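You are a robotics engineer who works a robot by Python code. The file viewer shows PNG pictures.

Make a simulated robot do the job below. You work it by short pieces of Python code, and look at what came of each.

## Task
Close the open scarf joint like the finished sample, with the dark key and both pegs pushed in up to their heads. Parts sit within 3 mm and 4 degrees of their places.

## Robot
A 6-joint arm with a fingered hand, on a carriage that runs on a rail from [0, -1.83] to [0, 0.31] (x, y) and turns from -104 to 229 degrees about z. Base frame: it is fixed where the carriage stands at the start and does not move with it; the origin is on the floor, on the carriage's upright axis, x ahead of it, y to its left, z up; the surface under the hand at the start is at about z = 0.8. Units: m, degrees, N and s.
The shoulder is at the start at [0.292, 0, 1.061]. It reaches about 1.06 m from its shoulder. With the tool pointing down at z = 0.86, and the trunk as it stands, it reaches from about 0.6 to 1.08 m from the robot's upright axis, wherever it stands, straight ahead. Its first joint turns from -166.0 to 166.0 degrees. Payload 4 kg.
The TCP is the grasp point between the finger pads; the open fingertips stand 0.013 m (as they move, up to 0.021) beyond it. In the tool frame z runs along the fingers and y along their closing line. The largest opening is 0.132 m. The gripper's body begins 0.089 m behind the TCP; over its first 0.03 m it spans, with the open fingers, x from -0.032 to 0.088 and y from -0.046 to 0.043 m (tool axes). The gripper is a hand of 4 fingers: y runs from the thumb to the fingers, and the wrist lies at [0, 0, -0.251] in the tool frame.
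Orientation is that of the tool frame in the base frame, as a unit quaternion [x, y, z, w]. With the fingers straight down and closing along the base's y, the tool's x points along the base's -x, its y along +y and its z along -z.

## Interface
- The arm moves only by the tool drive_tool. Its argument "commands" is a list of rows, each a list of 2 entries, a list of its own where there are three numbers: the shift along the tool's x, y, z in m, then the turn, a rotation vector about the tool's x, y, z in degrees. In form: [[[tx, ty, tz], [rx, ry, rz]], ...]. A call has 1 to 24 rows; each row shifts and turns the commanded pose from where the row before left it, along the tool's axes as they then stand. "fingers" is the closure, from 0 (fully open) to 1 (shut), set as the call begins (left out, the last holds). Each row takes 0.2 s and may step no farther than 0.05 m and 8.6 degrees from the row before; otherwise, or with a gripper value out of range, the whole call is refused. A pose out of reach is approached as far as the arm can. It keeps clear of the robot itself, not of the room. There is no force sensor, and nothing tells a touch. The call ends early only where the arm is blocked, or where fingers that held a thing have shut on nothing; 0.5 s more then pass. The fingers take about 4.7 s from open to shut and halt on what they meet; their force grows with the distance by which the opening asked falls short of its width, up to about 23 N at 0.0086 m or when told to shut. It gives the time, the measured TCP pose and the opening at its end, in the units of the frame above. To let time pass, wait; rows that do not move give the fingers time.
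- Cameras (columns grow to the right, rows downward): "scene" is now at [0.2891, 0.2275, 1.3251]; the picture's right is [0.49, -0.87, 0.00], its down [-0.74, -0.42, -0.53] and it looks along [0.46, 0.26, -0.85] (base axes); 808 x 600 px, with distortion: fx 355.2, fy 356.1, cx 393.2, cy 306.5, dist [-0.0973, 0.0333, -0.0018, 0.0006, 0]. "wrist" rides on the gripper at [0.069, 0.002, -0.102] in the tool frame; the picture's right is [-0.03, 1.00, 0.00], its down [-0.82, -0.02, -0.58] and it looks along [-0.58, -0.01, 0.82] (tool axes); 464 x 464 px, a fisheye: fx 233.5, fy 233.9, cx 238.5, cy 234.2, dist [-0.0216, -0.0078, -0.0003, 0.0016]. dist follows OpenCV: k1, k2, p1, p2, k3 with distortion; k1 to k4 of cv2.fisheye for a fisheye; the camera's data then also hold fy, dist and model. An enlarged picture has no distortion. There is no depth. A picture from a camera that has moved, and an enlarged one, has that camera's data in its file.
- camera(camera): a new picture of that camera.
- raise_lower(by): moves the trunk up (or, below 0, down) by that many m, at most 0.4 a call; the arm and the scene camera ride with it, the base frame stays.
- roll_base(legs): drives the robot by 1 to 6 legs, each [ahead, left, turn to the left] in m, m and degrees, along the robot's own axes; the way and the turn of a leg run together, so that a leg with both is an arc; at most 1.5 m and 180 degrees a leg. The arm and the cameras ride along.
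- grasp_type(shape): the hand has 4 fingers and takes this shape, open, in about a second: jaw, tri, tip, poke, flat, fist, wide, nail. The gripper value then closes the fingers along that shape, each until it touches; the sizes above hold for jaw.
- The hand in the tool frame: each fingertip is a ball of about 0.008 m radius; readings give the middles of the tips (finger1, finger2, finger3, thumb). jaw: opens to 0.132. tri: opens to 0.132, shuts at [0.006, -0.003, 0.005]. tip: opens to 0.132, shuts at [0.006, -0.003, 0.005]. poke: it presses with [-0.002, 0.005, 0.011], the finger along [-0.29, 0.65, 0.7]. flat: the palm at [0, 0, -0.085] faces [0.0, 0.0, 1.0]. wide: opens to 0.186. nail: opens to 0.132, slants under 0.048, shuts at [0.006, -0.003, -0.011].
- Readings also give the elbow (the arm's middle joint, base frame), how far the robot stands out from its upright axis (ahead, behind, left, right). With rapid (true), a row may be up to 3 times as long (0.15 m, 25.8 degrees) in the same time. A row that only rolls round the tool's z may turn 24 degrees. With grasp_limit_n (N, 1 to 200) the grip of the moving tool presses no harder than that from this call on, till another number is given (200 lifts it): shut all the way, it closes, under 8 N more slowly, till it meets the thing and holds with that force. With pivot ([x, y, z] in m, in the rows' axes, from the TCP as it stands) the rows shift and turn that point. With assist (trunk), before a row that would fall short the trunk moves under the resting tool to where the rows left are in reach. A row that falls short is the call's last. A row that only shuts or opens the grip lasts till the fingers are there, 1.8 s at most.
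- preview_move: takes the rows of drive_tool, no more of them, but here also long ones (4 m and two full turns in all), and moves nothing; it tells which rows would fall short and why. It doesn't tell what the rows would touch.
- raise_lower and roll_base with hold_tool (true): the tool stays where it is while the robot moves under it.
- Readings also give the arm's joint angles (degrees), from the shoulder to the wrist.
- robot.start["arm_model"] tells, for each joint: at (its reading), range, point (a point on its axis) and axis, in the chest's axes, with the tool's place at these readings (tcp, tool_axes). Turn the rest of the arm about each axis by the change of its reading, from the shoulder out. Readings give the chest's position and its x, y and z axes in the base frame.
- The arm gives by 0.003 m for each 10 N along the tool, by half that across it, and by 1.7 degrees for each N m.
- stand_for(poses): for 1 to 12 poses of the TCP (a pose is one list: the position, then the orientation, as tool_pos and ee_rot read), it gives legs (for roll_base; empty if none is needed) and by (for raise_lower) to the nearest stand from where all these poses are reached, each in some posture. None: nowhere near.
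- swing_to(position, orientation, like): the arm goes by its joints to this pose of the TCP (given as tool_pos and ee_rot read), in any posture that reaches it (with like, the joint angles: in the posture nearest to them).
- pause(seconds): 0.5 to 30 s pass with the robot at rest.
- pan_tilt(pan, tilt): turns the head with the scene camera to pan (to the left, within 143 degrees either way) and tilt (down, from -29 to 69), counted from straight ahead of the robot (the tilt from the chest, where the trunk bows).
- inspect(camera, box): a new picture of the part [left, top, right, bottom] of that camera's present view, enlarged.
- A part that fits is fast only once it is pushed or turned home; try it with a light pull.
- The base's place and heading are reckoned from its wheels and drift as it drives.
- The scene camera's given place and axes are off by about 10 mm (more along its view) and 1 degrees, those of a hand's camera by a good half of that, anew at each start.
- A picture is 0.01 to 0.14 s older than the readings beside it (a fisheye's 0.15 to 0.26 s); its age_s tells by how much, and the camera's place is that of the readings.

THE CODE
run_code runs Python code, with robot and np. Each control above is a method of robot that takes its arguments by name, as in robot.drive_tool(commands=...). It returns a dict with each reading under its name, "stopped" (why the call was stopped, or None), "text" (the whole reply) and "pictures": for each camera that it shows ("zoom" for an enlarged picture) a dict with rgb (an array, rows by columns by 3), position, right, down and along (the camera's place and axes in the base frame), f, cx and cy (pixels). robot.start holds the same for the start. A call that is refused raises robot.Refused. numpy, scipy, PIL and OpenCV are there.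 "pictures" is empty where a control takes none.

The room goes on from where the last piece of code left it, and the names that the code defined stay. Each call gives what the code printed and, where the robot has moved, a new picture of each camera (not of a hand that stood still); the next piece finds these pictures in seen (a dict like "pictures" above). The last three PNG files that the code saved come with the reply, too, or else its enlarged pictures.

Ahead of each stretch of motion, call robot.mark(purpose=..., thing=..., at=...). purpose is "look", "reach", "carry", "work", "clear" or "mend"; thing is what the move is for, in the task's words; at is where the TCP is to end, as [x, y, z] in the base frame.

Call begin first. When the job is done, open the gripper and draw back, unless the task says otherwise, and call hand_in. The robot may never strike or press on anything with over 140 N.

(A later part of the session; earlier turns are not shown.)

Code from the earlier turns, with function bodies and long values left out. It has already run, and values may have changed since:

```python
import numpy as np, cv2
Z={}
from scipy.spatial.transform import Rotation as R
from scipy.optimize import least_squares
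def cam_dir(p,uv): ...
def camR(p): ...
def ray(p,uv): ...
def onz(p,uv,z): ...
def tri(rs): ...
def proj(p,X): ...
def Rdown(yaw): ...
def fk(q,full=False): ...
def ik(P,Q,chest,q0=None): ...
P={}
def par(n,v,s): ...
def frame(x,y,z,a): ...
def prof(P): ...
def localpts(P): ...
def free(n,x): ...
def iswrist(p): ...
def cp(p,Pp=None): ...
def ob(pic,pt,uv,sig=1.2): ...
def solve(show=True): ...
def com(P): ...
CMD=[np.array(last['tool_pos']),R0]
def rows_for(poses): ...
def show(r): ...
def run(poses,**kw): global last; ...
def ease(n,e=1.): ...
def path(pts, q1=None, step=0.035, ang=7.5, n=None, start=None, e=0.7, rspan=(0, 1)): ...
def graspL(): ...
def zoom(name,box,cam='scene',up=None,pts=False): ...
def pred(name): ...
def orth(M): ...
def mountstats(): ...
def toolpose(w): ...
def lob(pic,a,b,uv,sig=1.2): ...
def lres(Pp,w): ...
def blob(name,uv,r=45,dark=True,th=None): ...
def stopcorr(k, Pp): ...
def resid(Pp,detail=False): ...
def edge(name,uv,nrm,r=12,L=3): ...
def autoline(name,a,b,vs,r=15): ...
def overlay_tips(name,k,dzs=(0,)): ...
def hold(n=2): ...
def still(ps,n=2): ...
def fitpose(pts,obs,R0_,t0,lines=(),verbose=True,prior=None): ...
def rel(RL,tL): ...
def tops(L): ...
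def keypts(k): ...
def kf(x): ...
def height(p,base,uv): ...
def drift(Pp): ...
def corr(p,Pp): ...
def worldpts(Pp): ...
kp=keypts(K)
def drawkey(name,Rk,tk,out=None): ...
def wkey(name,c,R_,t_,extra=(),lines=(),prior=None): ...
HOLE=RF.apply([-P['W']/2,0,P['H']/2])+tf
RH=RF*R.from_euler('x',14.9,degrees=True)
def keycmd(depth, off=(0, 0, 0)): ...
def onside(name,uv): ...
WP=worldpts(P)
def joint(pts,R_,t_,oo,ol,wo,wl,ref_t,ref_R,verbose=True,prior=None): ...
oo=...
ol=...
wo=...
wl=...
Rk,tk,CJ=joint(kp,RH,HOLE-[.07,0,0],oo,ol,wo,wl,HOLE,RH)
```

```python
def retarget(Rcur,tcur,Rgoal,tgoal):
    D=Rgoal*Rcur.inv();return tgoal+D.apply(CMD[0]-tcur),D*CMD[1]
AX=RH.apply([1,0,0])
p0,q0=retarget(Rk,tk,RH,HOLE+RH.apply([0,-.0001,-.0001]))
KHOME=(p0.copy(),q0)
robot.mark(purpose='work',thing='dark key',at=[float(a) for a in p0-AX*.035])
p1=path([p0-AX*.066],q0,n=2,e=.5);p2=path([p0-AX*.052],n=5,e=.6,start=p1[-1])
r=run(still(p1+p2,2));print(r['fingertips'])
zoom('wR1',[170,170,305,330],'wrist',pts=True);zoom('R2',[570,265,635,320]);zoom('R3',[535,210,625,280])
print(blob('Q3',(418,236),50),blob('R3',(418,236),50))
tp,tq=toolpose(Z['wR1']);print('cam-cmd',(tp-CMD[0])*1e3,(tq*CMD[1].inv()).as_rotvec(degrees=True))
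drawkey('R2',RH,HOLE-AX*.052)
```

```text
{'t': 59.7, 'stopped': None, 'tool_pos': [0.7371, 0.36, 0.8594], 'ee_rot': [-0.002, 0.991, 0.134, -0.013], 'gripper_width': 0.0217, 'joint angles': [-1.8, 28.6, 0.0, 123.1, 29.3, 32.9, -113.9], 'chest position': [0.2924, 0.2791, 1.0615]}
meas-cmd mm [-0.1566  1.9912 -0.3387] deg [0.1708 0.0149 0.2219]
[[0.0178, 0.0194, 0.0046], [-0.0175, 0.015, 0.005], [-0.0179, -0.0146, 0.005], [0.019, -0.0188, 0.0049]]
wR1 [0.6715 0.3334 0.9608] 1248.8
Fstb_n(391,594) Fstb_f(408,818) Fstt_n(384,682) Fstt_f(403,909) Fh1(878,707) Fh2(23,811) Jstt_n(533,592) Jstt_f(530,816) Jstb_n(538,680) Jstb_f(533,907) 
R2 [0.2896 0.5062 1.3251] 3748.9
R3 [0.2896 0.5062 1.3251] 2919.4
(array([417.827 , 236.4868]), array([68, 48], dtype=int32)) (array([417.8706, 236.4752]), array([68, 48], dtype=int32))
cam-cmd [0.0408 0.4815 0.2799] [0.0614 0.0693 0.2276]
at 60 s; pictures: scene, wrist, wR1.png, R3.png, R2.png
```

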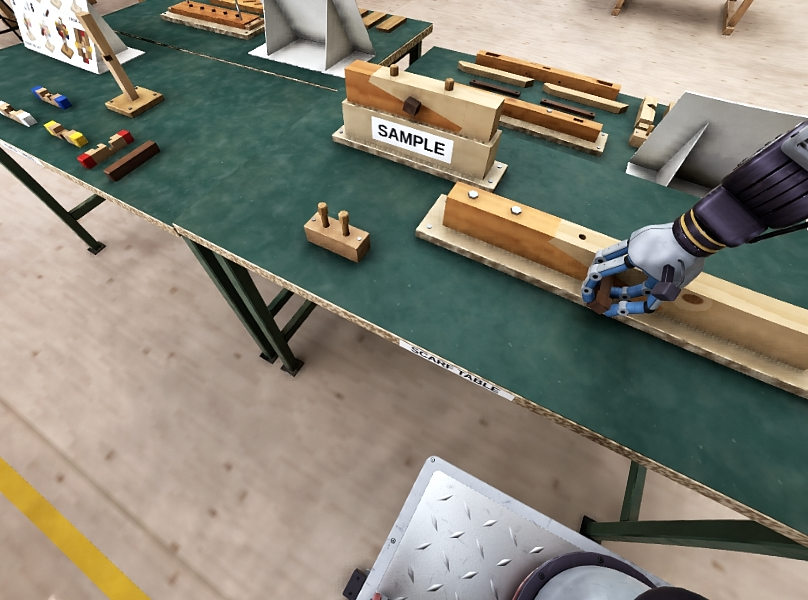

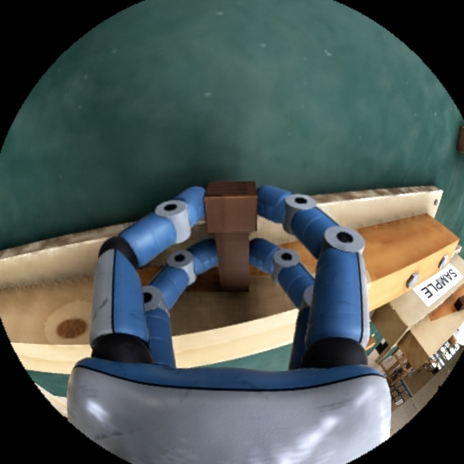

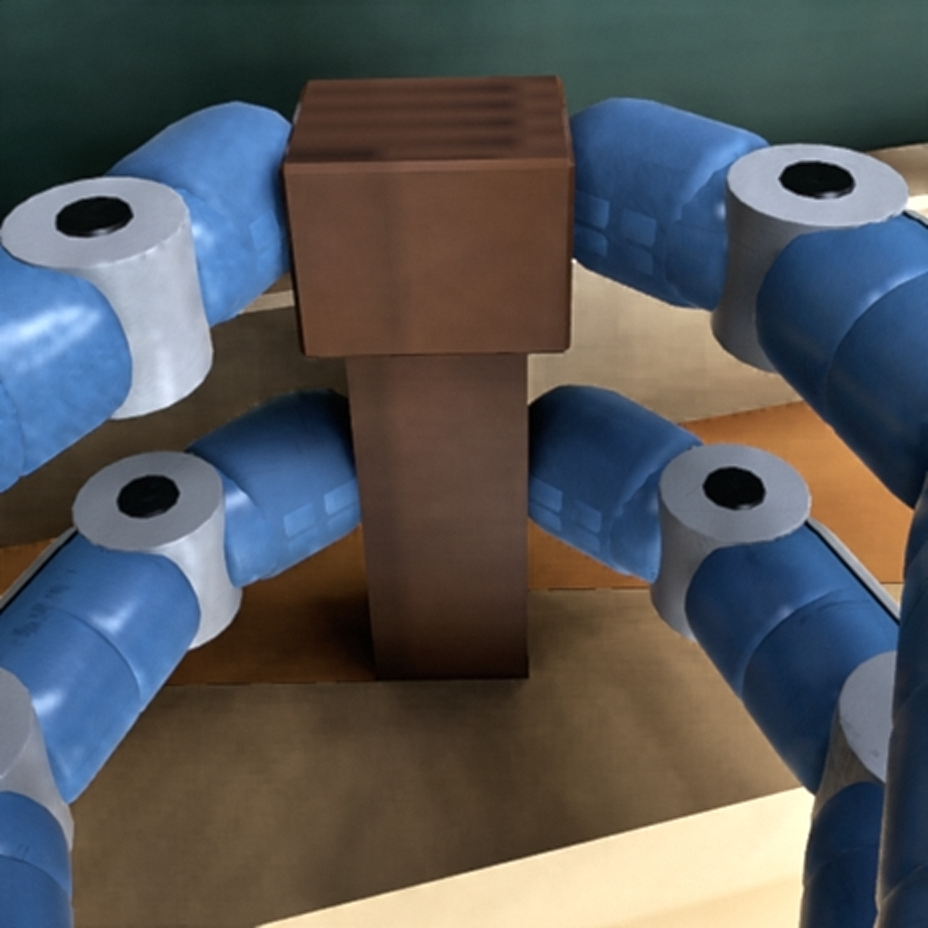

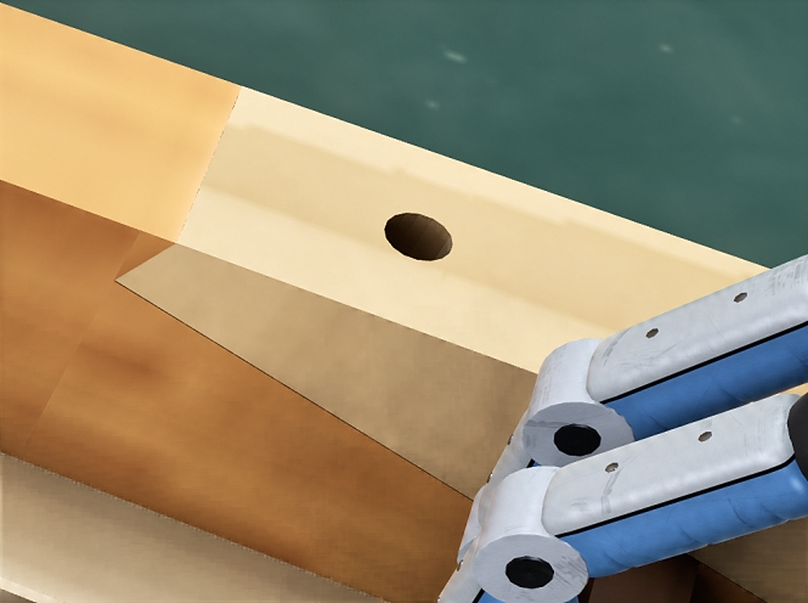

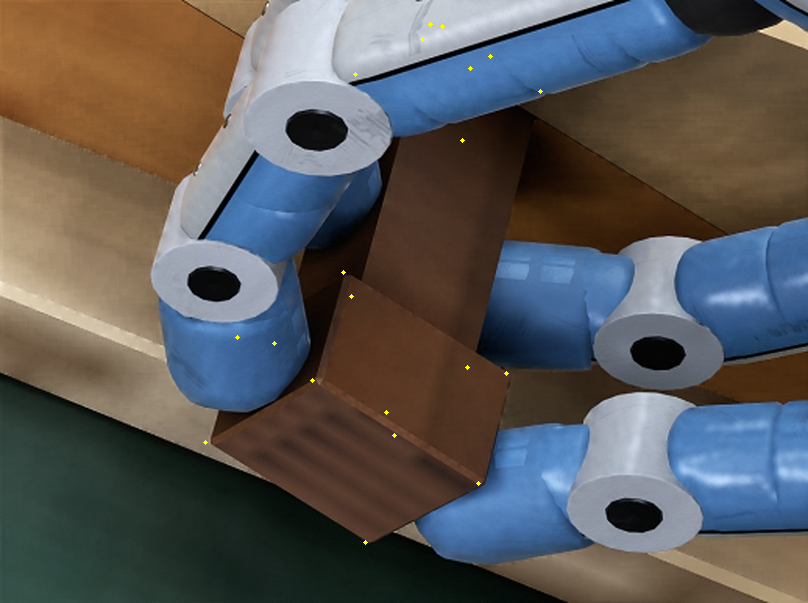

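```python
p0=KHOME[0]+RH.apply([0,-.0003,0])
robot.mark(purpose='work',thing='dark key',at=[float(a) for a in p0-AX*.0355])
r=run(still(path([p0-AX*.0355],n=5,e=.6),1));print(r['fingertips'])
zoom('S3',[535,210,625,280]);print(blob('Q3',(418,236),50),blob('S3',(418,236),50))
ok=np.linalg.norm(blob('Q3',(418,236),50)[0]-blob('S3',(418,236),50)[0])<2
if ok:
    B=p0-AX*(.0355+.057)
    robot.mark(purpose='reach',thing='head of the dark key',at=[float(a) for a in B])
    r=run(hold(1),fingers=.70,grasp_limit_n=200)
    r=run(path([B],n=5,e=.8))
    r=run(hold(1),fingers=1.0);print(r['fingertips'])
zoom('wS1',[170,170,305,330],'wrist',pts=True);zoom('S2',[560,255,640,335])
drawkey('wS1',RH,HOLE-AX*.0355)
```

```text
{'t': 61.2, 'stopped': None, 'tool_pos': [0.7531, 0.3591, 0.8613], 'ee_rot': [-0.002, 0.991, 0.134, -0.013], 'gripper_width': 0.0218, 'joint angles': [-1.8, 29.9, 0.0, 120.2, 28.2, 34.3, -112.5], 'chest position': [0.2924, 0.2791, 1.0615]}
meas-cmd mm [-0.6573  1.338   1.6384] deg [0.1708 0.0149 0.2219]
[[0.0178, 0.0194, 0.0046], [-0.0175, 0.015, 0.005], [-0.0179, -0.0146, 0.005], [0.019, -0.0188, 0.0049]]
S3 [0.2897 0.5062 1.3251] 2919.4
(array([417.827 , 236.4868]), array([68, 48], dtype=int32)) (array([417.6329, 236.4162]), array([68, 48], dtype=int32))
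{'t': 62.6, 'stopped': None, 'tool_pos': [0.7532, 0.3593, 0.8614], 'ee_rot': [-0.002, 0.991, 0.134, -0.013], 'gripper_width': 0.0401, 'joint angles': [-1.8, 29.9, 0.0, 120.2, 28.2, 34.3, -112.6], 'chest position': [0.2924, 0.2791, 1.0615]}
meas-cmd mm [-0.5573  1.538   1.7384] deg [0.1708 0.0149 0.2219]
{'t': 64.1, 'stopped': None, 'tool_pos': [0.6977, 0.3581, 0.8612], 'ee_rot': [-0.003, 0.991, 0.134, -0.012], 'gripper_width': 0.0401, 'joint angles': [-1.9, 25.3, 0.0, 129.9, 32.4, 29.8, -117.4], 'chest position': [0.2924, 0.2791, 1.0615]}
meas-cmd mm [0.9425 0.4869 1.5384] deg [ 0.1722 -0.1138  0.3203]
{'t': 66.2, 'stopped': None, 'tool_pos': [0.6978, 0.3581, 0.8612], 'ee_rot': [-0.001, 0.991, 0.133, -0.014], 'gripper_width': 0.0002, 'joint angles': [-1.9, 25.3, 0.0, 129.9, 32.3, 29.8, -117.3], 'chest position': [0.2924, 0.2791, 1.0615]}
meas-cmd mm [1.0425 0.4869 1.5384] deg [0.0557 0.1437 0.125 ]
[[0.0178, 0.0055, 0.0069], [-0.0177, 0.0054, 0.0048], [-0.0183, -0.0067, 0.0052], [0.0181, -0.0057, 0.0063]]
wS1 [0.6303 0.3329 0.9611] 1248.8
Fstb_n(407,779) Fstt_n(401,869) Fh1(838,866) Jstt_n(532,777) Jstb_n(536,867) 
S2 [0.2896 0.5062 1.3251] 2571.2
at 66 s; pictures: scene, wrist, S3.png, S2.png, wS1.png
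```

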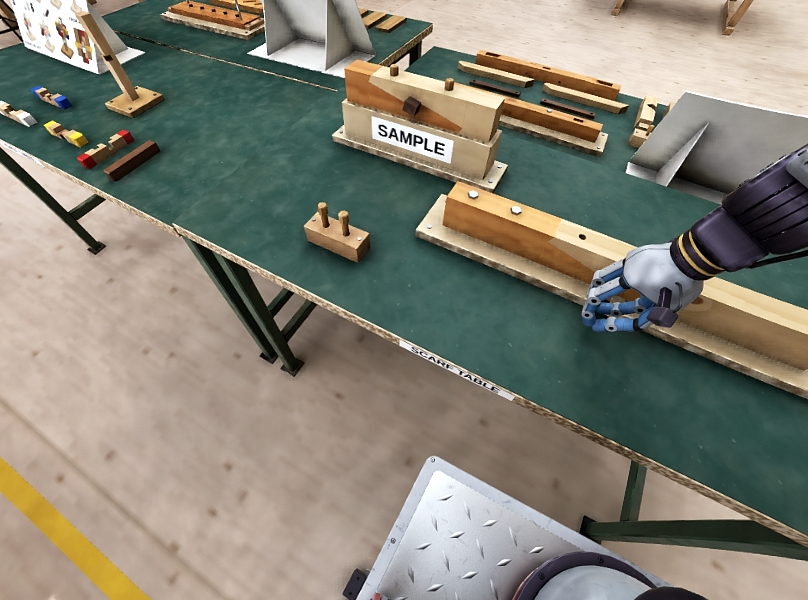

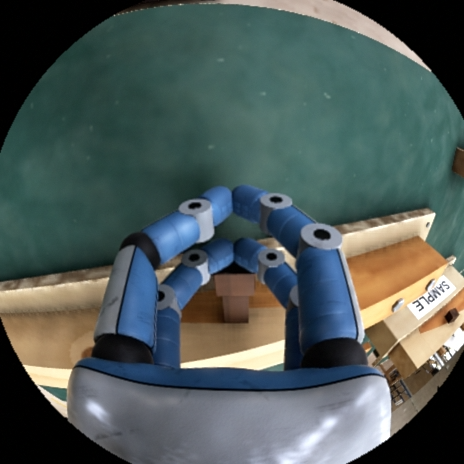

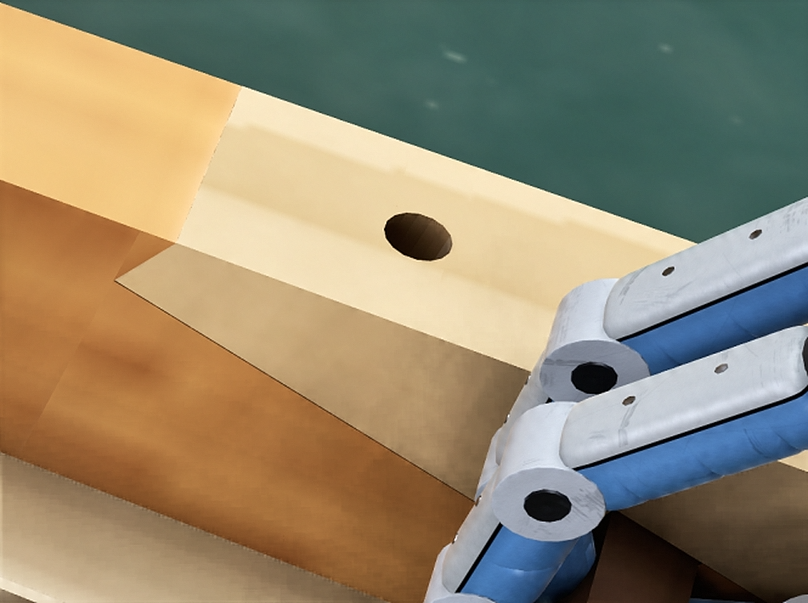

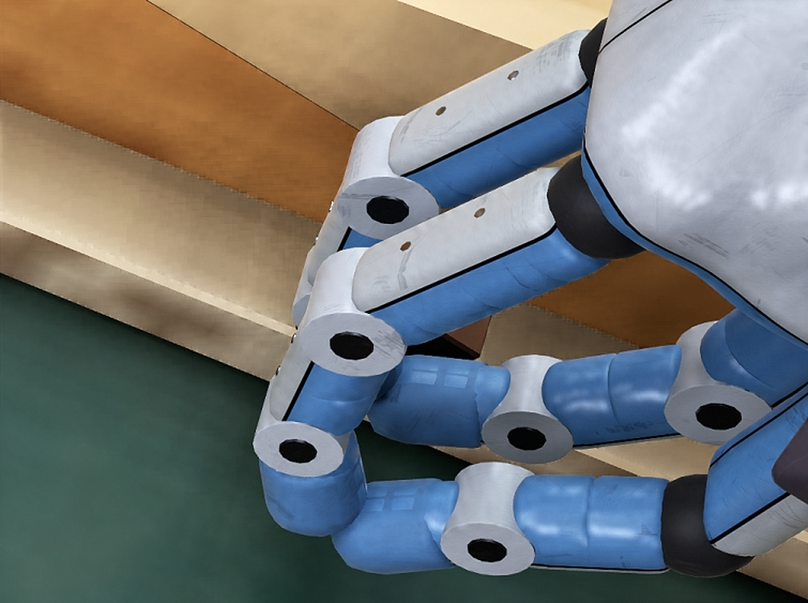

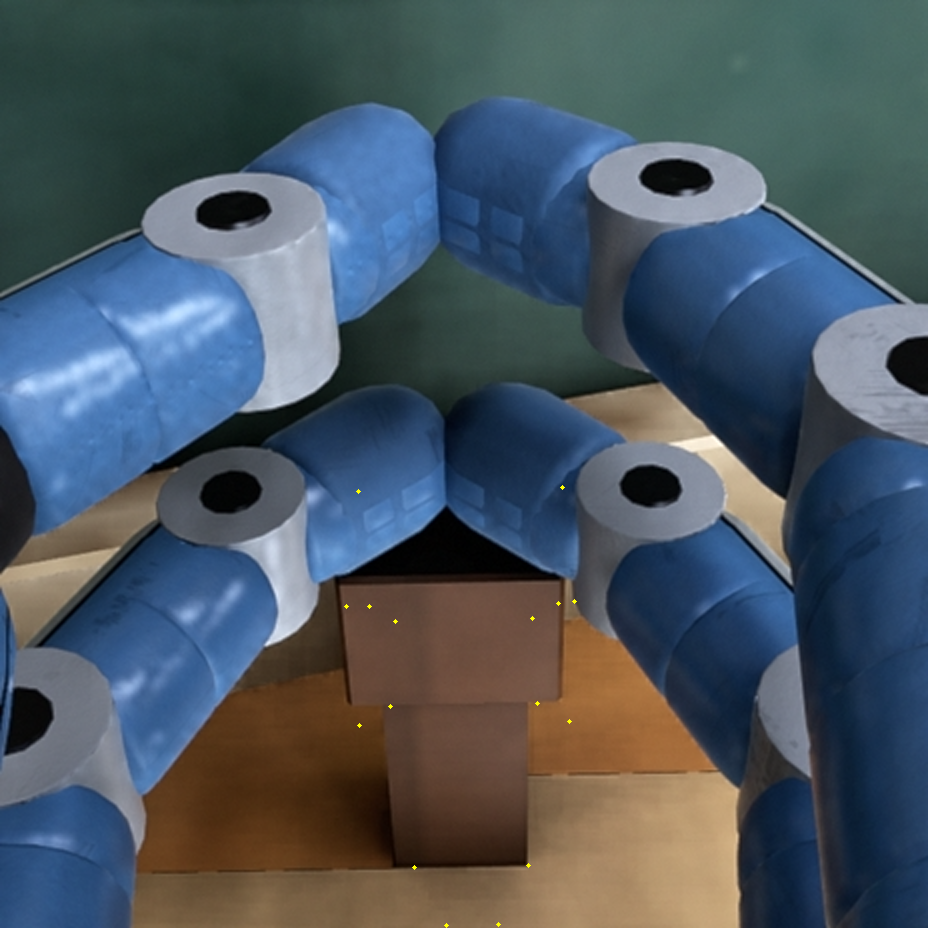

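```python
Rk,tk=wkey('wS1',dict(hbrt=(335,579),hblt=(566,577),hfrt=(350,706),hflt=(561,700)),RH,HOLE-AX*.0355,prior=np.array([.003,.003,.003,.01,.01,.001]))
print(RH.inv().apply(tk-HOLE)*1e3)
E=B+AX*.0400+RH.apply([0,0,-.002])
robot.mark(purpose='work',thing='dark key',at=[float(a) for a in E])
r=run(path([B+AX*.002+RH.apply([0,0,-.002]),E-AX*.015],n=6,e=.4))
zoom('T3',[535,210,625,280]);d=blob('T3',(418,236),50)[0]-blob('Q3',(418,236),50)[0];print(d)
if np.linalg.norm(d)<2:
    r=run(still(path([E],n=5,e=.6),2));print(r['fingertips'])
    zoom('T3',[535,210,625,280]);d=blob('T3',(418,236),50)[0]-blob('Q3',(418,236),50)[0];print(d)
zoom('wT1',[190,220,285,320],'wrist',pts=True);zoom('T2',[565,245,645,315])
drawkey('wT1',RH,HOLE);drawkey('T2',RH,HOLE)
```

```text
res [ 0.2  2.1  0.  -0.1 -1.4 -2.1  1.   0.1  0.  -0.5 -0.1 -0.4 -0.1 -0.2] sd [0.0028 0.003  0.0026 0.0005 0.0001 0.0004]
[-39.559   -1.0004   0.052 ]
{'t': 68.0, 'stopped': None, 'tool_pos': [0.7227, 0.3576, 0.8595], 'ee_rot': [-0.001, 0.991, 0.133, -0.014], 'gripper_width': 0.0002, 'joint angles': [-1.9, 27.6, 0.0, 125.7, 30.6, 31.5, -115.4], 'chest position': [0.2924, 0.2791, 1.0615]}
meas-cmd mm [ 0.944  -0.5927  1.7712] deg [0.0557 0.1437 0.125 ]
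T3 [0.2896 0.5062 1.3251] 2919.4
[-0.0001 -0.0019]
{'t': 69.5, 'stopped': None, 'tool_pos': [0.7384, 0.359, 0.8573], 'ee_rot': [-0.001, 0.991, 0.133, -0.014], 'gripper_width': 0.0013, 'joint angles': [-1.8, 28.8, 0.0, 123.2, 29.5, 32.7, -114.2], 'chest position': [0.2924, 0.2791, 1.0615]}
meas-cmd mm [ 1.644   0.7681 -0.4288] deg [0.0557 0.1437 0.125 ]
[[0.0178, 0.0059, 0.0052], [-0.0179, 0.0056, 0.0047], [-0.0183, -0.0068, 0.0041], [0.0175, -0.0077, 0.0039]]
T3 [0.2896 0.5062 1.3251] 2919.4
[0.0868 0.0352]
wT1 [0.67   0.3334 0.9595] 2045.4
Fstb_n(345,527) Fstb_f(373,891) Fstt_n(334,673) Jstt_n(578,522) Jstt_f(573,887) Jstb_n(586,668) 
T2 [0.2896 0.5062 1.3251] 2933.6
at 70 s; pictures: scene, wrist, T3.png, wT1.png, T2.png
```

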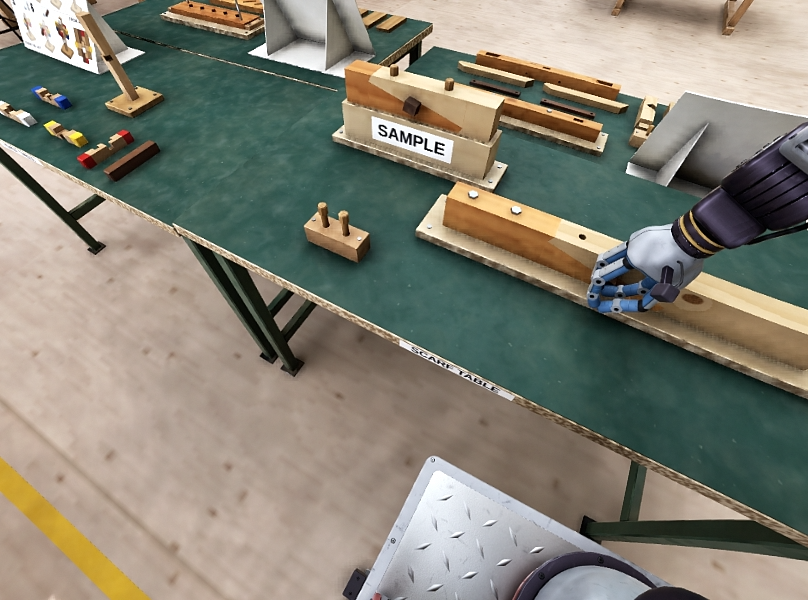

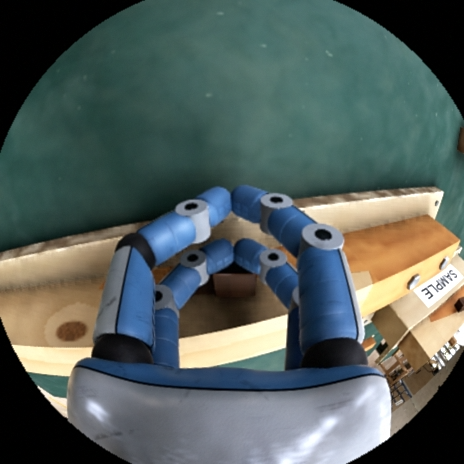

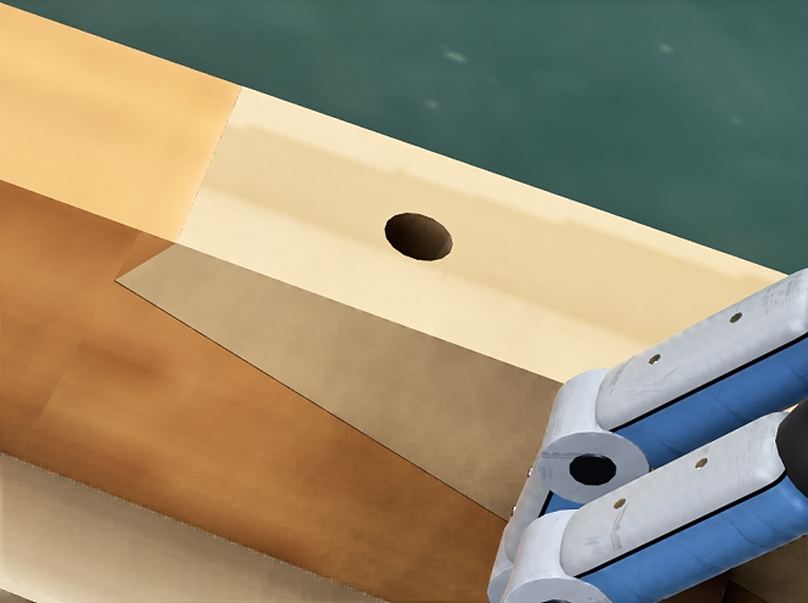

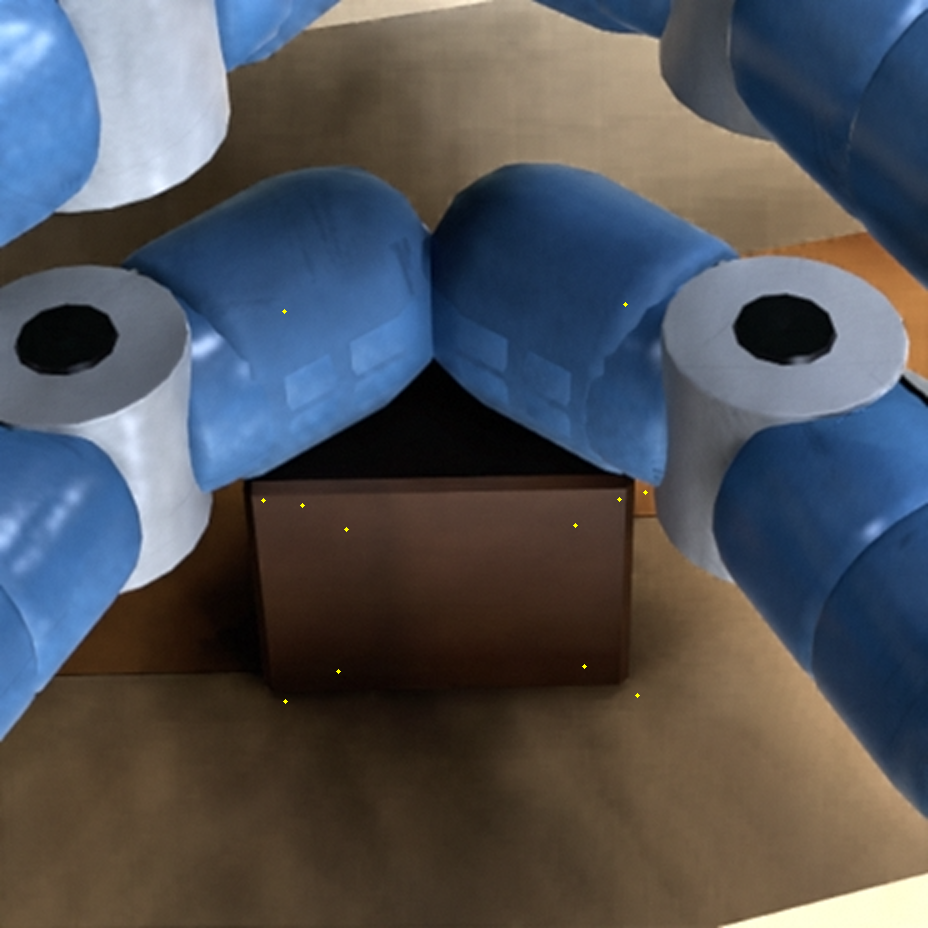

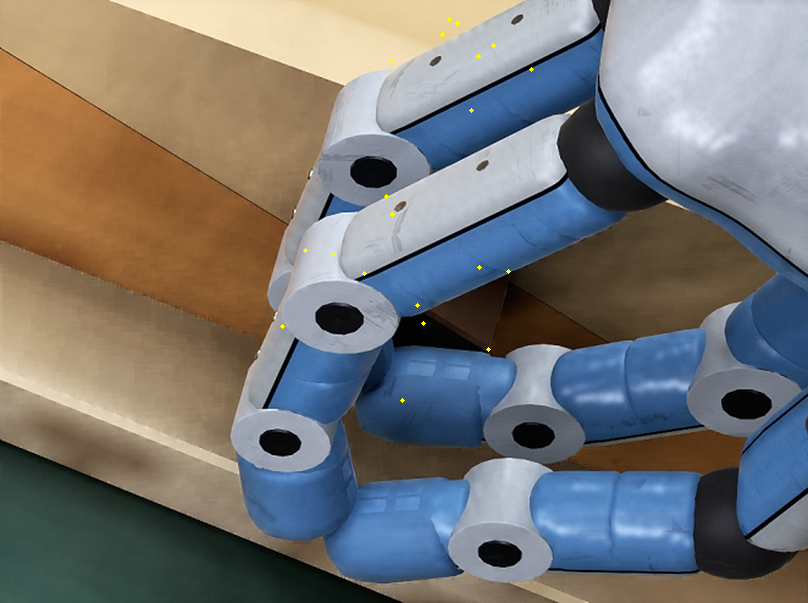

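```python
robot.mark(purpose='work',thing='dark key',at=[float(a) for a in E+AX*.0025])
r=run(still(path([E+AX*.0025],n=2,e=.5),1));print(r['fingertips'])
U=np.array([.70,.42,.945])
robot.mark(purpose='clear',thing='dark key',at=[float(a) for a in U])
r=run(path([CMD[0]+[-.035,0,.015],CMD[0]+[-.04,.01,.06],U],Rdown(10),n=7,e=.8,rspan=(.1,1)))
robot.mark(purpose='reach',thing='first peg',at=[.66,.7984,.883])
last=robot.grasp_type(shape='tri');print(last['text'])
zoom('U1',[570,245,640,305]);zoom('U2',[540,210,680,320]);drawkey('U1',RH,HOLE)
tops([('U2','h1',blob('U2',(238,156),35)[0]),('U2','h2',blob('U2',(667,307),35)[0])])
```

```text
{'t': 70.5, 'stopped': None, 'tool_pos': [0.7375, 0.3585, 0.8585], 'ee_rot': [-0.002, 0.991, 0.133, -0.014], 'gripper_width': 0.0013, 'joint angles': [-1.8, 28.9, 0.0, 122.9, 29.4, 32.9, -114.0], 'chest position': [0.2923, 0.2791, 1.0616]}
meas-cmd mm [-1.756   0.2616  0.7712] deg [0.0572 0.1285 0.2386]
[[0.0178, 0.0059, 0.0052], [-0.0179, 0.0056, 0.0047], [-0.0183, -0.0068, 0.0041], [0.0175, -0.0077, 0.0039]]
{'t': 72.4, 'stopped': None, 'tool_pos': [0.7, 0.4209, 0.9468], 'ee_rot': [-0.085, 0.996, 0.003, -0.001], 'gripper_width': 0.001, 'joint angles': [-19.3, 16.1, 0.0, 123.4, 0.2, 40.5, -80.8], 'chest position': [0.2925, 0.2791, 1.0615]}
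meas-cmd mm [0.  0.9 1.8] deg [ 0.3326  0.1442 -0.2442]
t: 73.3
tool_pos: [0.7, 0.4209, 0.9469]
ee_rot: [-0.085, 0.996, 0.003, -0.001]
gripper_width: 0.1312
shape: tri
fingertips: [[0.0185, 0.0719, 0.0071], [-0.0182, 0.0721, 0.0078], [-0.0179, -0.0713, 0.0062], [0.0175, -0.0736, 0.0058]]
joint angles: [-19.2, 16.1, 0.0, 123.4, 0.4, 40.4, -80.9]
elbow: [0.4403, 0.3289, 1.4555]
trunk travel left (down, up): [-0.377, 0.252]
robot x, y, heading: [-0.0002, 0.2776, -0.2]
stands out: [0.76, 0.3, 0.284, 2.339]
chest position: [0.2924, 0.2791, 1.0615]
chest axes: [[1.0, -0.0017, 0.0], [0.0017, 1.0, 0.0], [0.0, 0.0, 1.0]]
head pan, tilt: [29.3, 58.3]
U1 [0.2896 0.5062 1.3251] 3429.4
U2 [0.2896 0.5062 1.3251] 1845.8
h1 [ 0.85 -0.14]; h2 [ 0.58 -0.3 ];
at 73 s; pictures: scene, wrist, U2.png, U1.png
```

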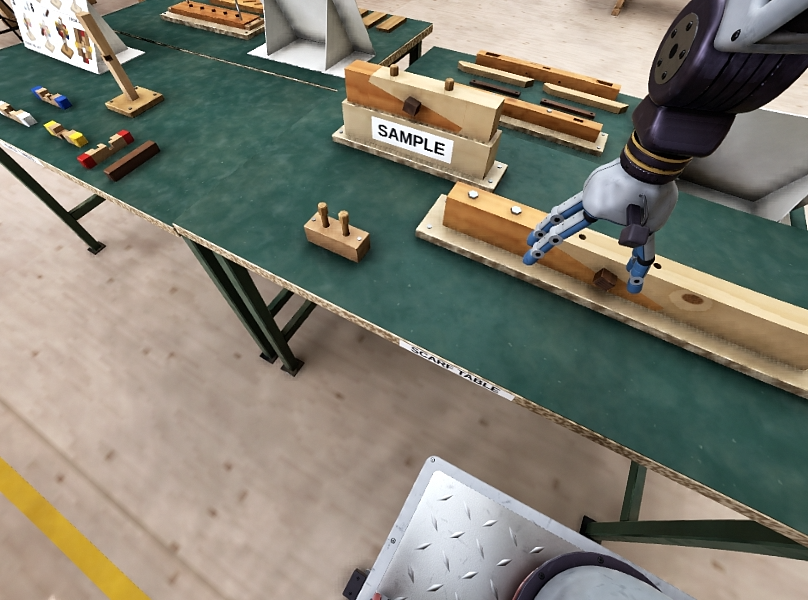

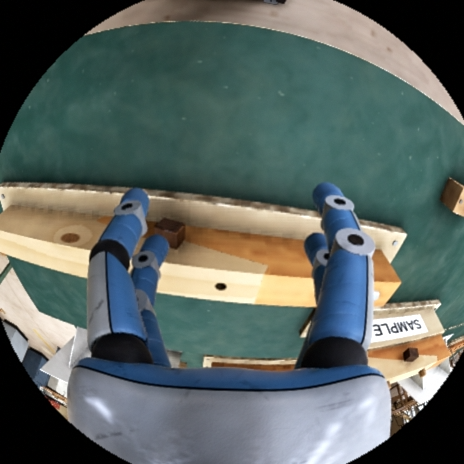

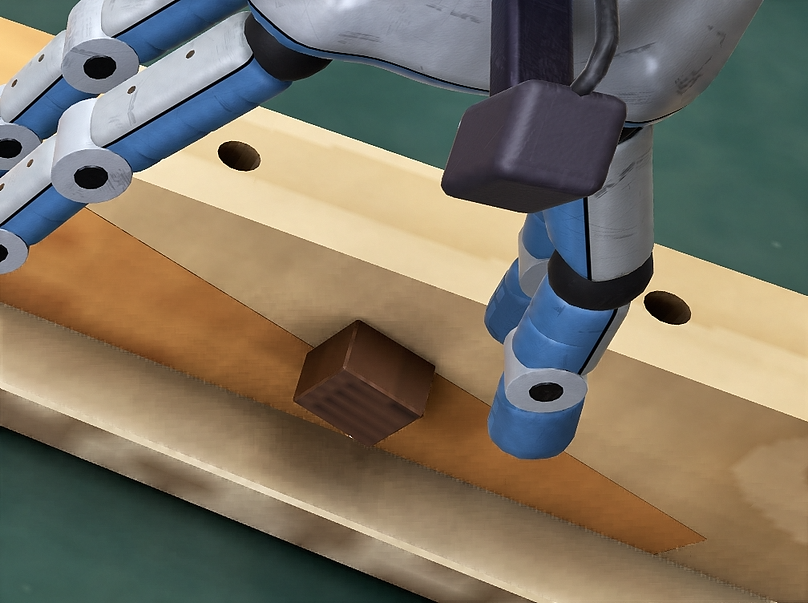

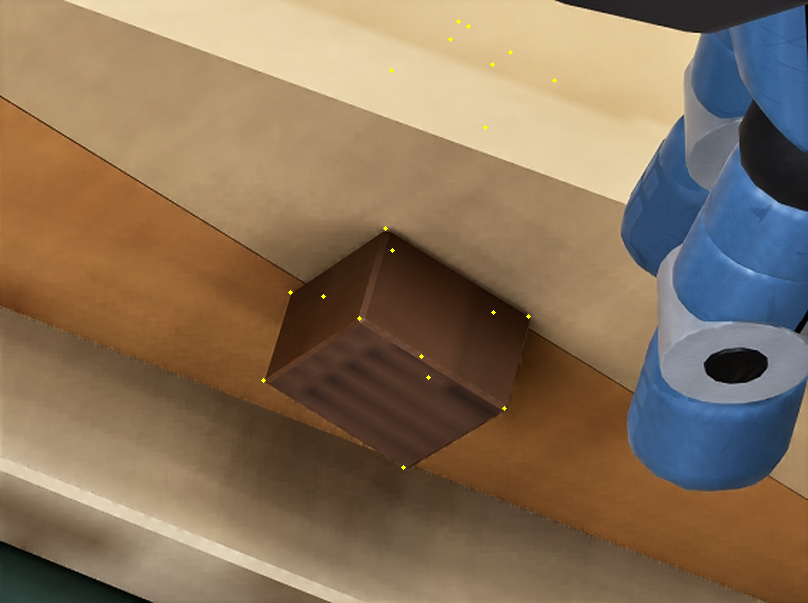

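```python
p=cp(Z['I4'])
for nm,V in [('P2',[(412,172),(419,195),(445,205),(476,200),(495,180),(488,156)]),('P1',[(243,102),(249,124),(274,133),(303,129),(323,109),(317,86)])]:
    X=np.array([onz(p,uv,.887) for uv in V]);c=WP[nm+'top'];d=X-c
    print(nm,c,np.round(np.degrees(np.arctan2(d[:,1],d[:,0])),0),np.round(np.hypot(d[:,0],d[:,1])*1e3,1))
v=onz(p,(445,205),.887);print('head bottom',height(p,v,(453,260)))
print('shaft dia',np.linalg.norm(onz(p,(444,300),.853)-onz(p,(497,293),.853)))
p=cp(Z['wI1']);print('hole dia',np.linalg.norm(onz(p,(353,352),.8908)-onz(p,(489,352),.8908)))
robot.mark(purpose='reach',thing='first peg',at=[.66,.7984,.883])
r=run(still(path([[.675,.62,.975],[.658,.775,.975],[.655,.788,.935]],Rdown(55),n=15,e=.8),2),fingers=.70);print(r['text'])
```

```text
P2 [0.66   0.7984 0.8891] [ 112.  158. -160. -116.  -69.  -18.] [9.5 9.4 9.1 9.  8.8 9.1]
P1 [0.6597 0.8436 0.8892] [ 111.  158. -159. -116.  -66.  -16.] [9.3 9.  8.6 8.8 8.8 9.4]
head bottom [0.6514 0.7954 0.8709]
shaft dia 0.012067564703800191
hole dia 0.012821879602083412
{'t': 77.0, 'stopped': None, 'tool_pos': [0.654, 0.7892, 0.9361], 'ee_rot': [-0.463, 0.886, -0.001, 0.002], 'gripper_width': 0.038, 'joint angles': [-54.8, 38.3, 0.0, 86.7, -0.2, 55.0, -90.3], 'chest position': [0.2924, 0.2791, 1.0615]}
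meas-cmd mm [-1.   1.2  1.1] deg [ 0.0042 -0.2563  0.1807]
t: 77.0
tool_pos: [0.654, 0.7892, 0.9361]
ee_rot: [-0.463, 0.886, -0.001, 0.002]
gripper_width: 0.038
shape: tri
fingertips: [[0.0183, 0.0269, 0.0048], [-0.0187, 0.0278, 0.0047], [-0.0179, -0.0275, 0.0049], [0.0179, -0.0281, 0.0063]]
joint angles: [-54.8, 38.3, 0.0, 86.7, -0.2, 55.0, -90.3]
elbow: [0.4634, 0.519, 1.3692]
joints allow a turn about the tool's z of: [260.0, -80.0]
trunk travel left (down, up): [-0.377, 0.252]
robot x, y, heading: [-0.0002, 0.2776, -0.2]
stands out: [0.722, 0.3, 0.573, 2.339]
chest position: [0.2924, 0.2791, 1.0615]
chest axes: [[1.0, -0.0017, 0.0], [0.0017, 1.0, 0.0], [0.0, 0.0, 1.0]]
head pan, tilt: [29.3, 58.3]
at 77 s; pictures: scene, wrist
```

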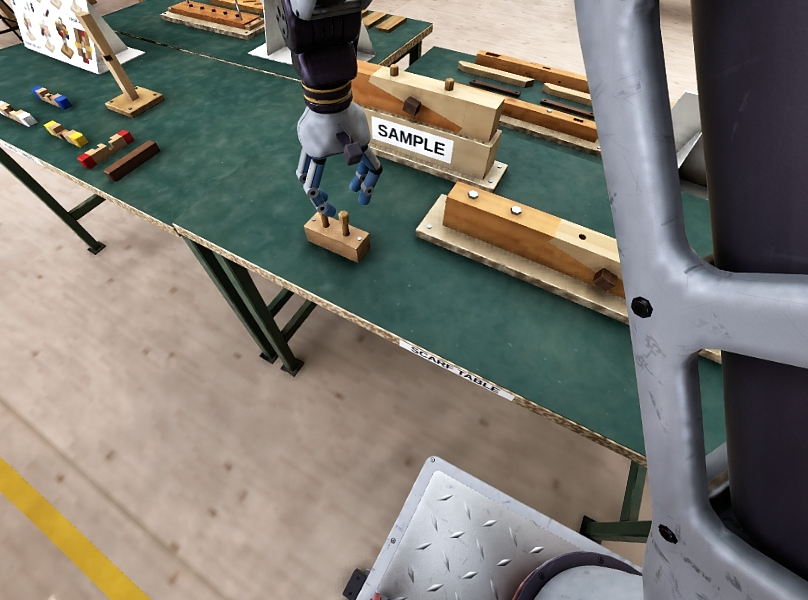

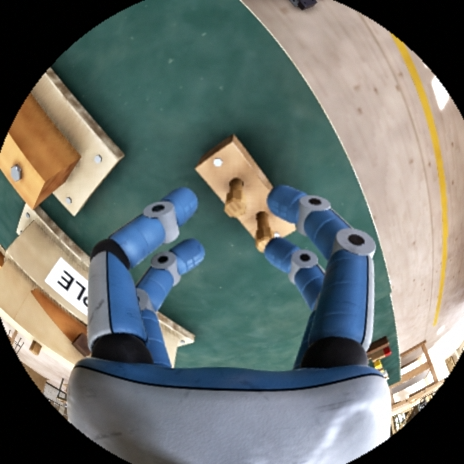

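```python
zoom('wV1',[195,130,300,260],'wrist',pts=True)
tp,tq=toolpose(Z['wV1']);print('cam-cmd',(tp-CMD[0])*1e3,(tq*CMD[1].inv()).as_rotvec(degrees=True))
QP=Rdown(45);PIN=np.array([.018,0,.005])
GP=np.r_[WP['P1top'][:2],.881]-QP.apply(PIN);print(GP)
robot.mark(purpose='reach',thing='first peg',at=[float(a) for a in GP])
r=run(still(path([GP+[0,0,.05],GP+[0,0,.022]],QP,n=6,e=1),2),fingers=.75)
zoom('wV2',[185,140,290,245],'wrist',pts=True);zoom('V2',[285,170,380,255],pts=True)
tp,tq=toolpose(Z['wV2']);print('cam-cmd',(tp-CMD[0])*1e3,(tq*CMD[1].inv()).as_rotvec(degrees=True));print(r['fingertips'])
```

```text
wV1 [0.6138 0.7337 1.0369] 1527.4
P1top(597,840) P2top(394,598) Pb1(658,772) Pb2(274,273) Pc1(370,115) Pc2(116,314) Pc3(797,730) Pc4(375,54) P1hole(567,643) P2hole(399,428) 
cam-cmd [ 0.3457  0.4784 -0.0265] [-0.0526 -0.1713  0.0758]
[0.6724 0.8563 0.886 ]
{'t': 78.8, 'stopped': None, 'tool_pos': [0.6726, 0.858, 0.9085], 'ee_rot': [-0.385, 0.923, -0.002, -0.002], 'gripper_width': 0.0329, 'joint angles': [-56.9, 48.9, 0.0, 70.6, -0.1, 60.7, -78.5], 'chest position': [0.2924, 0.2791, 1.0615]}
meas-cmd mm [0.1838 1.6882 0.5   ] deg [-0.2994  0.124   0.2838]
wV2 [0.6223 0.8103 1.0102] 1905.0
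P1top(428,480) Pb1(646,467) Pc3(862,356) P1hole(441,256) 
V2 [0.2897 0.5062 1.3251] 2446.1
P1top(331,253) P2top(481,314) Pb1(273,352) Pb2(592,489) Pc1(574,562) Pc2(662,452) Pc3(203,400) P1hole(361,396) P2hole(501,456) 
cam-cmd [-0.3165  0.7041 -0.0416] [-0.1637  0.1237  0.2259]
[[0.0179, 0.0246, 0.0043], [-0.0184, 0.0242, 0.0054], [-0.0181, -0.024, 0.0054], [0.0172, -0.024, 0.0044]]
at 79 s; pictures: scene, wrist, wV1.png, wV2.png, V2.png
```

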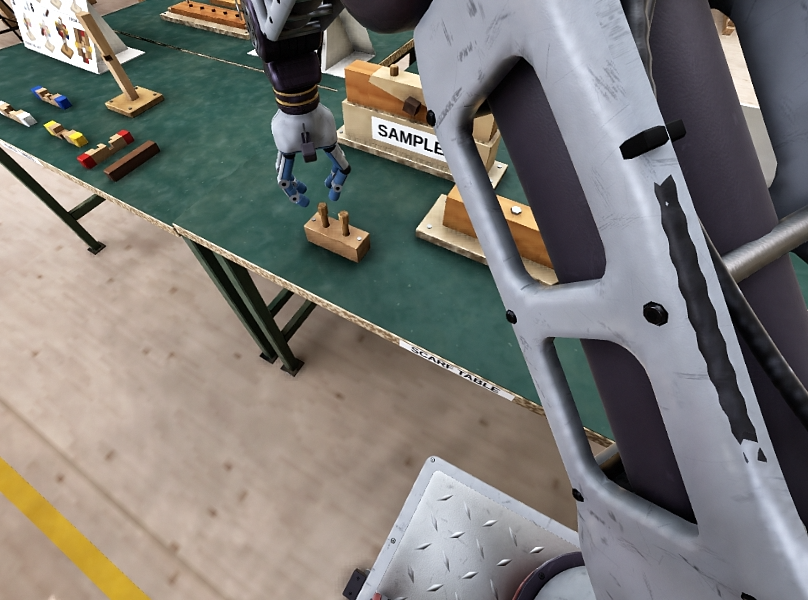

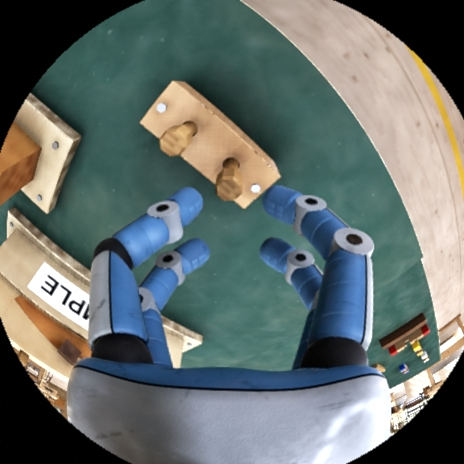

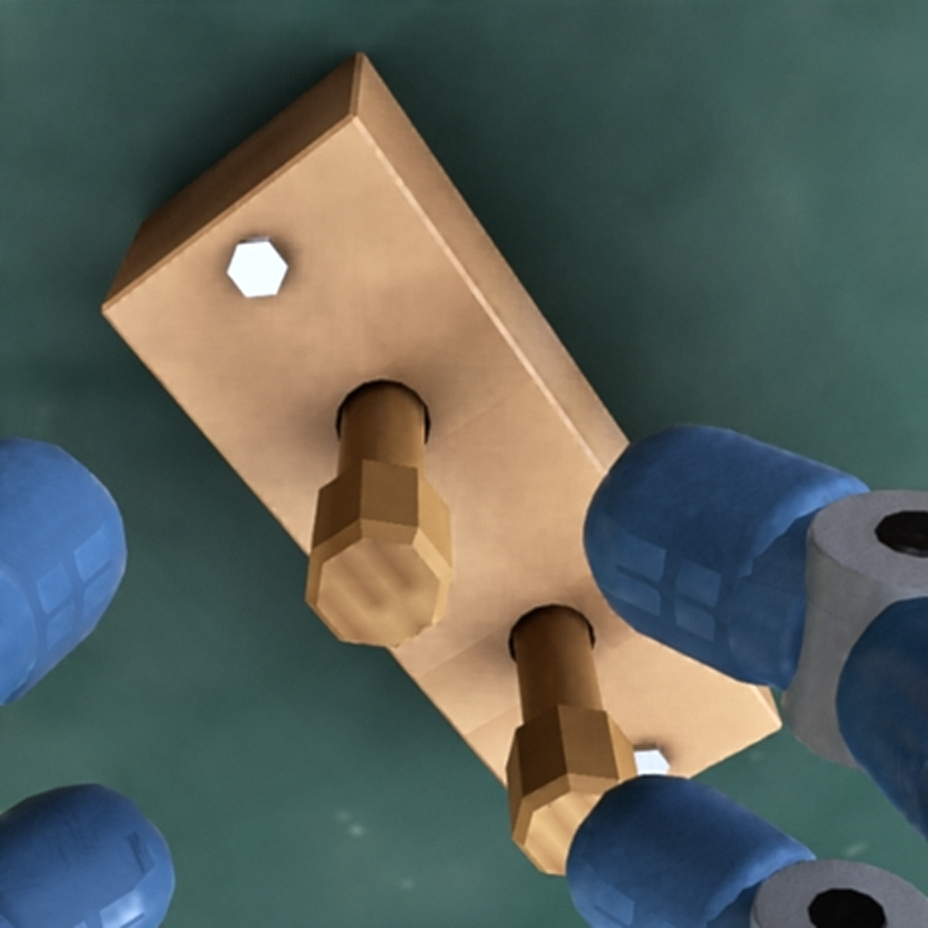

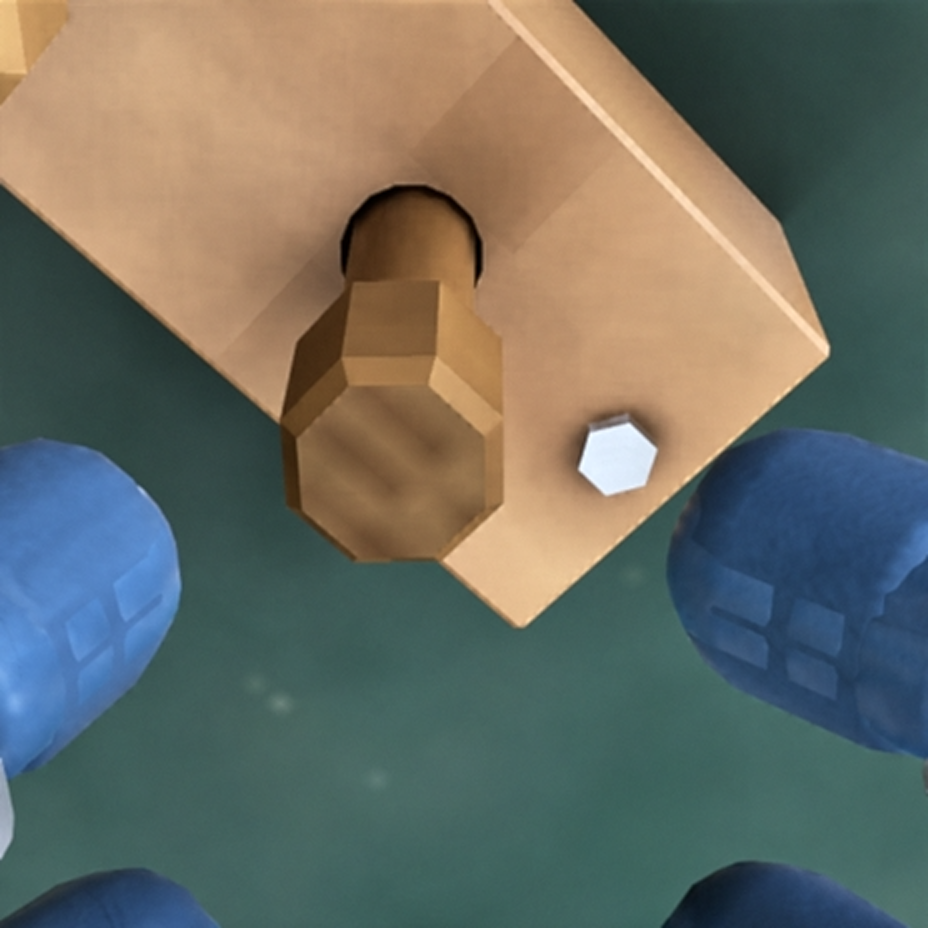

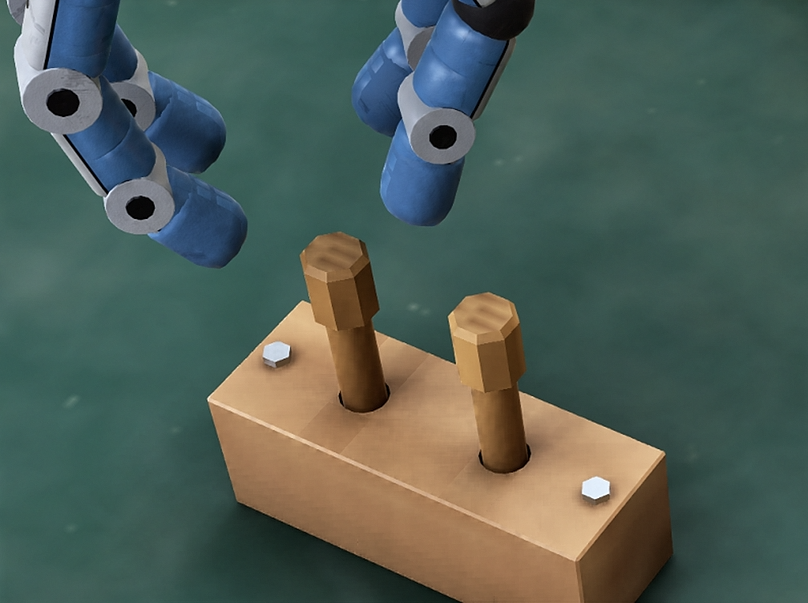

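```python
c1,c2=cp(Z['wV1']),cp(Z['wV2'])
print('tri',tri([ray(c1,(552,639)),ray(c2,(412,249))]),tri([ray(c1,(782,725)),ray(c2,(830,350))]),tri([ray(c2,(392,472)),ray(cp(Z['V2']),(333.5,253))]))
top=onz(c2,(392,472),.889);print(top,onz(c2,(412,249),.84),'AF',np.linalg.norm(onz(c2,(282,465),.887)-onz(c2,(504,461),.887)))
top2=onz(c1,(380,592),.889);print(top2)
GP=np.r_[top[:2],.881]-QP.apply([.0178,0,.0048])-(tp-CMD[0]);print(GP)
robot.mark(purpose='reach',thing='first peg',at=[float(a) for a in GP])
r=run(path([GP+[0,0,.012],GP],n=4,e=1),fingers=.79)
r=run(hold(1),fingers=1.0,grasp_limit_n=5);print(r['fingertips'])
for i in range(2):
    last=robot.pause(seconds=.5);print(last['t'],last['gripper_width'],last['fingertips'])
zoom('wW1',[185,140,290,245],'wrist',pts=True);zoom('W2',[285,170,380,255],pts=True)
tp,tq=toolpose(Z['wW1']);print('cam-cmd',(tp-CMD[0])*1e3,(tq*CMD[1].inv()).as_rotvec(degrees=True))
```

```text
tri (array([0.6604, 0.8408, 0.8415]), [0.0001, 0.0001]) (array([0.6391, 0.8768, 0.8411]), [0.0001, 0.0001]) (array([0.66  , 0.8415, 0.8902]), [0.001, 0.001])
[0.6612 0.8412 0.889 ] [0.6608 0.8411 0.84  ] AF 0.01667639320484248
[0.6609 0.7968 0.889 ]
[0.6741 0.8531 0.8858]
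{'t': 79.8, 'stopped': None, 'tool_pos': [0.6736, 0.8543, 0.8857], 'ee_rot': [-0.385, 0.923, -0.002, -0.002], 'gripper_width': 0.0275, 'joint angles': [-56.6, 50.1, 0.0, 71.9, 0.0, 58.3, -78.8], 'chest position': [0.2924, 0.2791, 1.0615]}
meas-cmd mm [-0.4642  1.1721 -0.1416] deg [-0.2994  0.124   0.2838]
{'t': 81.6, 'stopped': None, 'tool_pos': [0.6737, 0.8544, 0.886], 'ee_rot': [-0.385, 0.923, -0.001, -0.001], 'gripper_width': 0.0101, 'joint angles': [-56.6, 50.0, 0.0, 71.9, 0.0, 58.2, -78.8], 'chest position': [0.2924, 0.2791, 1.0615]}
meas-cmd mm [-0.3642  1.2721  0.1584] deg [-0.1497  0.062   0.2838]
[[0.0177, 0.0146, 0.0055], [-0.0176, 0.0056, 0.0046], [-0.0178, -0.007, 0.0045], [0.0181, -0.0141, 0.0035]]
82.1 0.01 [[0.0177, 0.0146, 0.0055], [-0.0176, 0.0056, 0.0046], [-0.0178, -0.007, 0.0045], [0.0181, -0.0141, 0.0035]]
82.6 0.01 [[0.0177, 0.0146, 0.0055], [-0.0176, 0.0056, 0.0046], [-0.0178, -0.007, 0.0045], [0.0181, -0.0141, 0.0035]]
wW1 [0.6235 0.8075 0.9886] 1905.0
P1top(463,636) Pb1(691,577) P1hole(468,351) 
W2 [0.2896 0.5062 1.3251] 2446.1
P1top(331,253) P2top(481,314) Pb1(273,352) Pb2(592,489) Pc1(574,562) Pc2(662,452) Pc3(203,400) P1hole(361,396) P2hole(502,455) 
cam-cmd [-0.8034  1.2518  0.5729] [-0.0898  0.1285  0.2628]
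at 83 s; pictures: scene, wrist, wW1.png, W2.png
```

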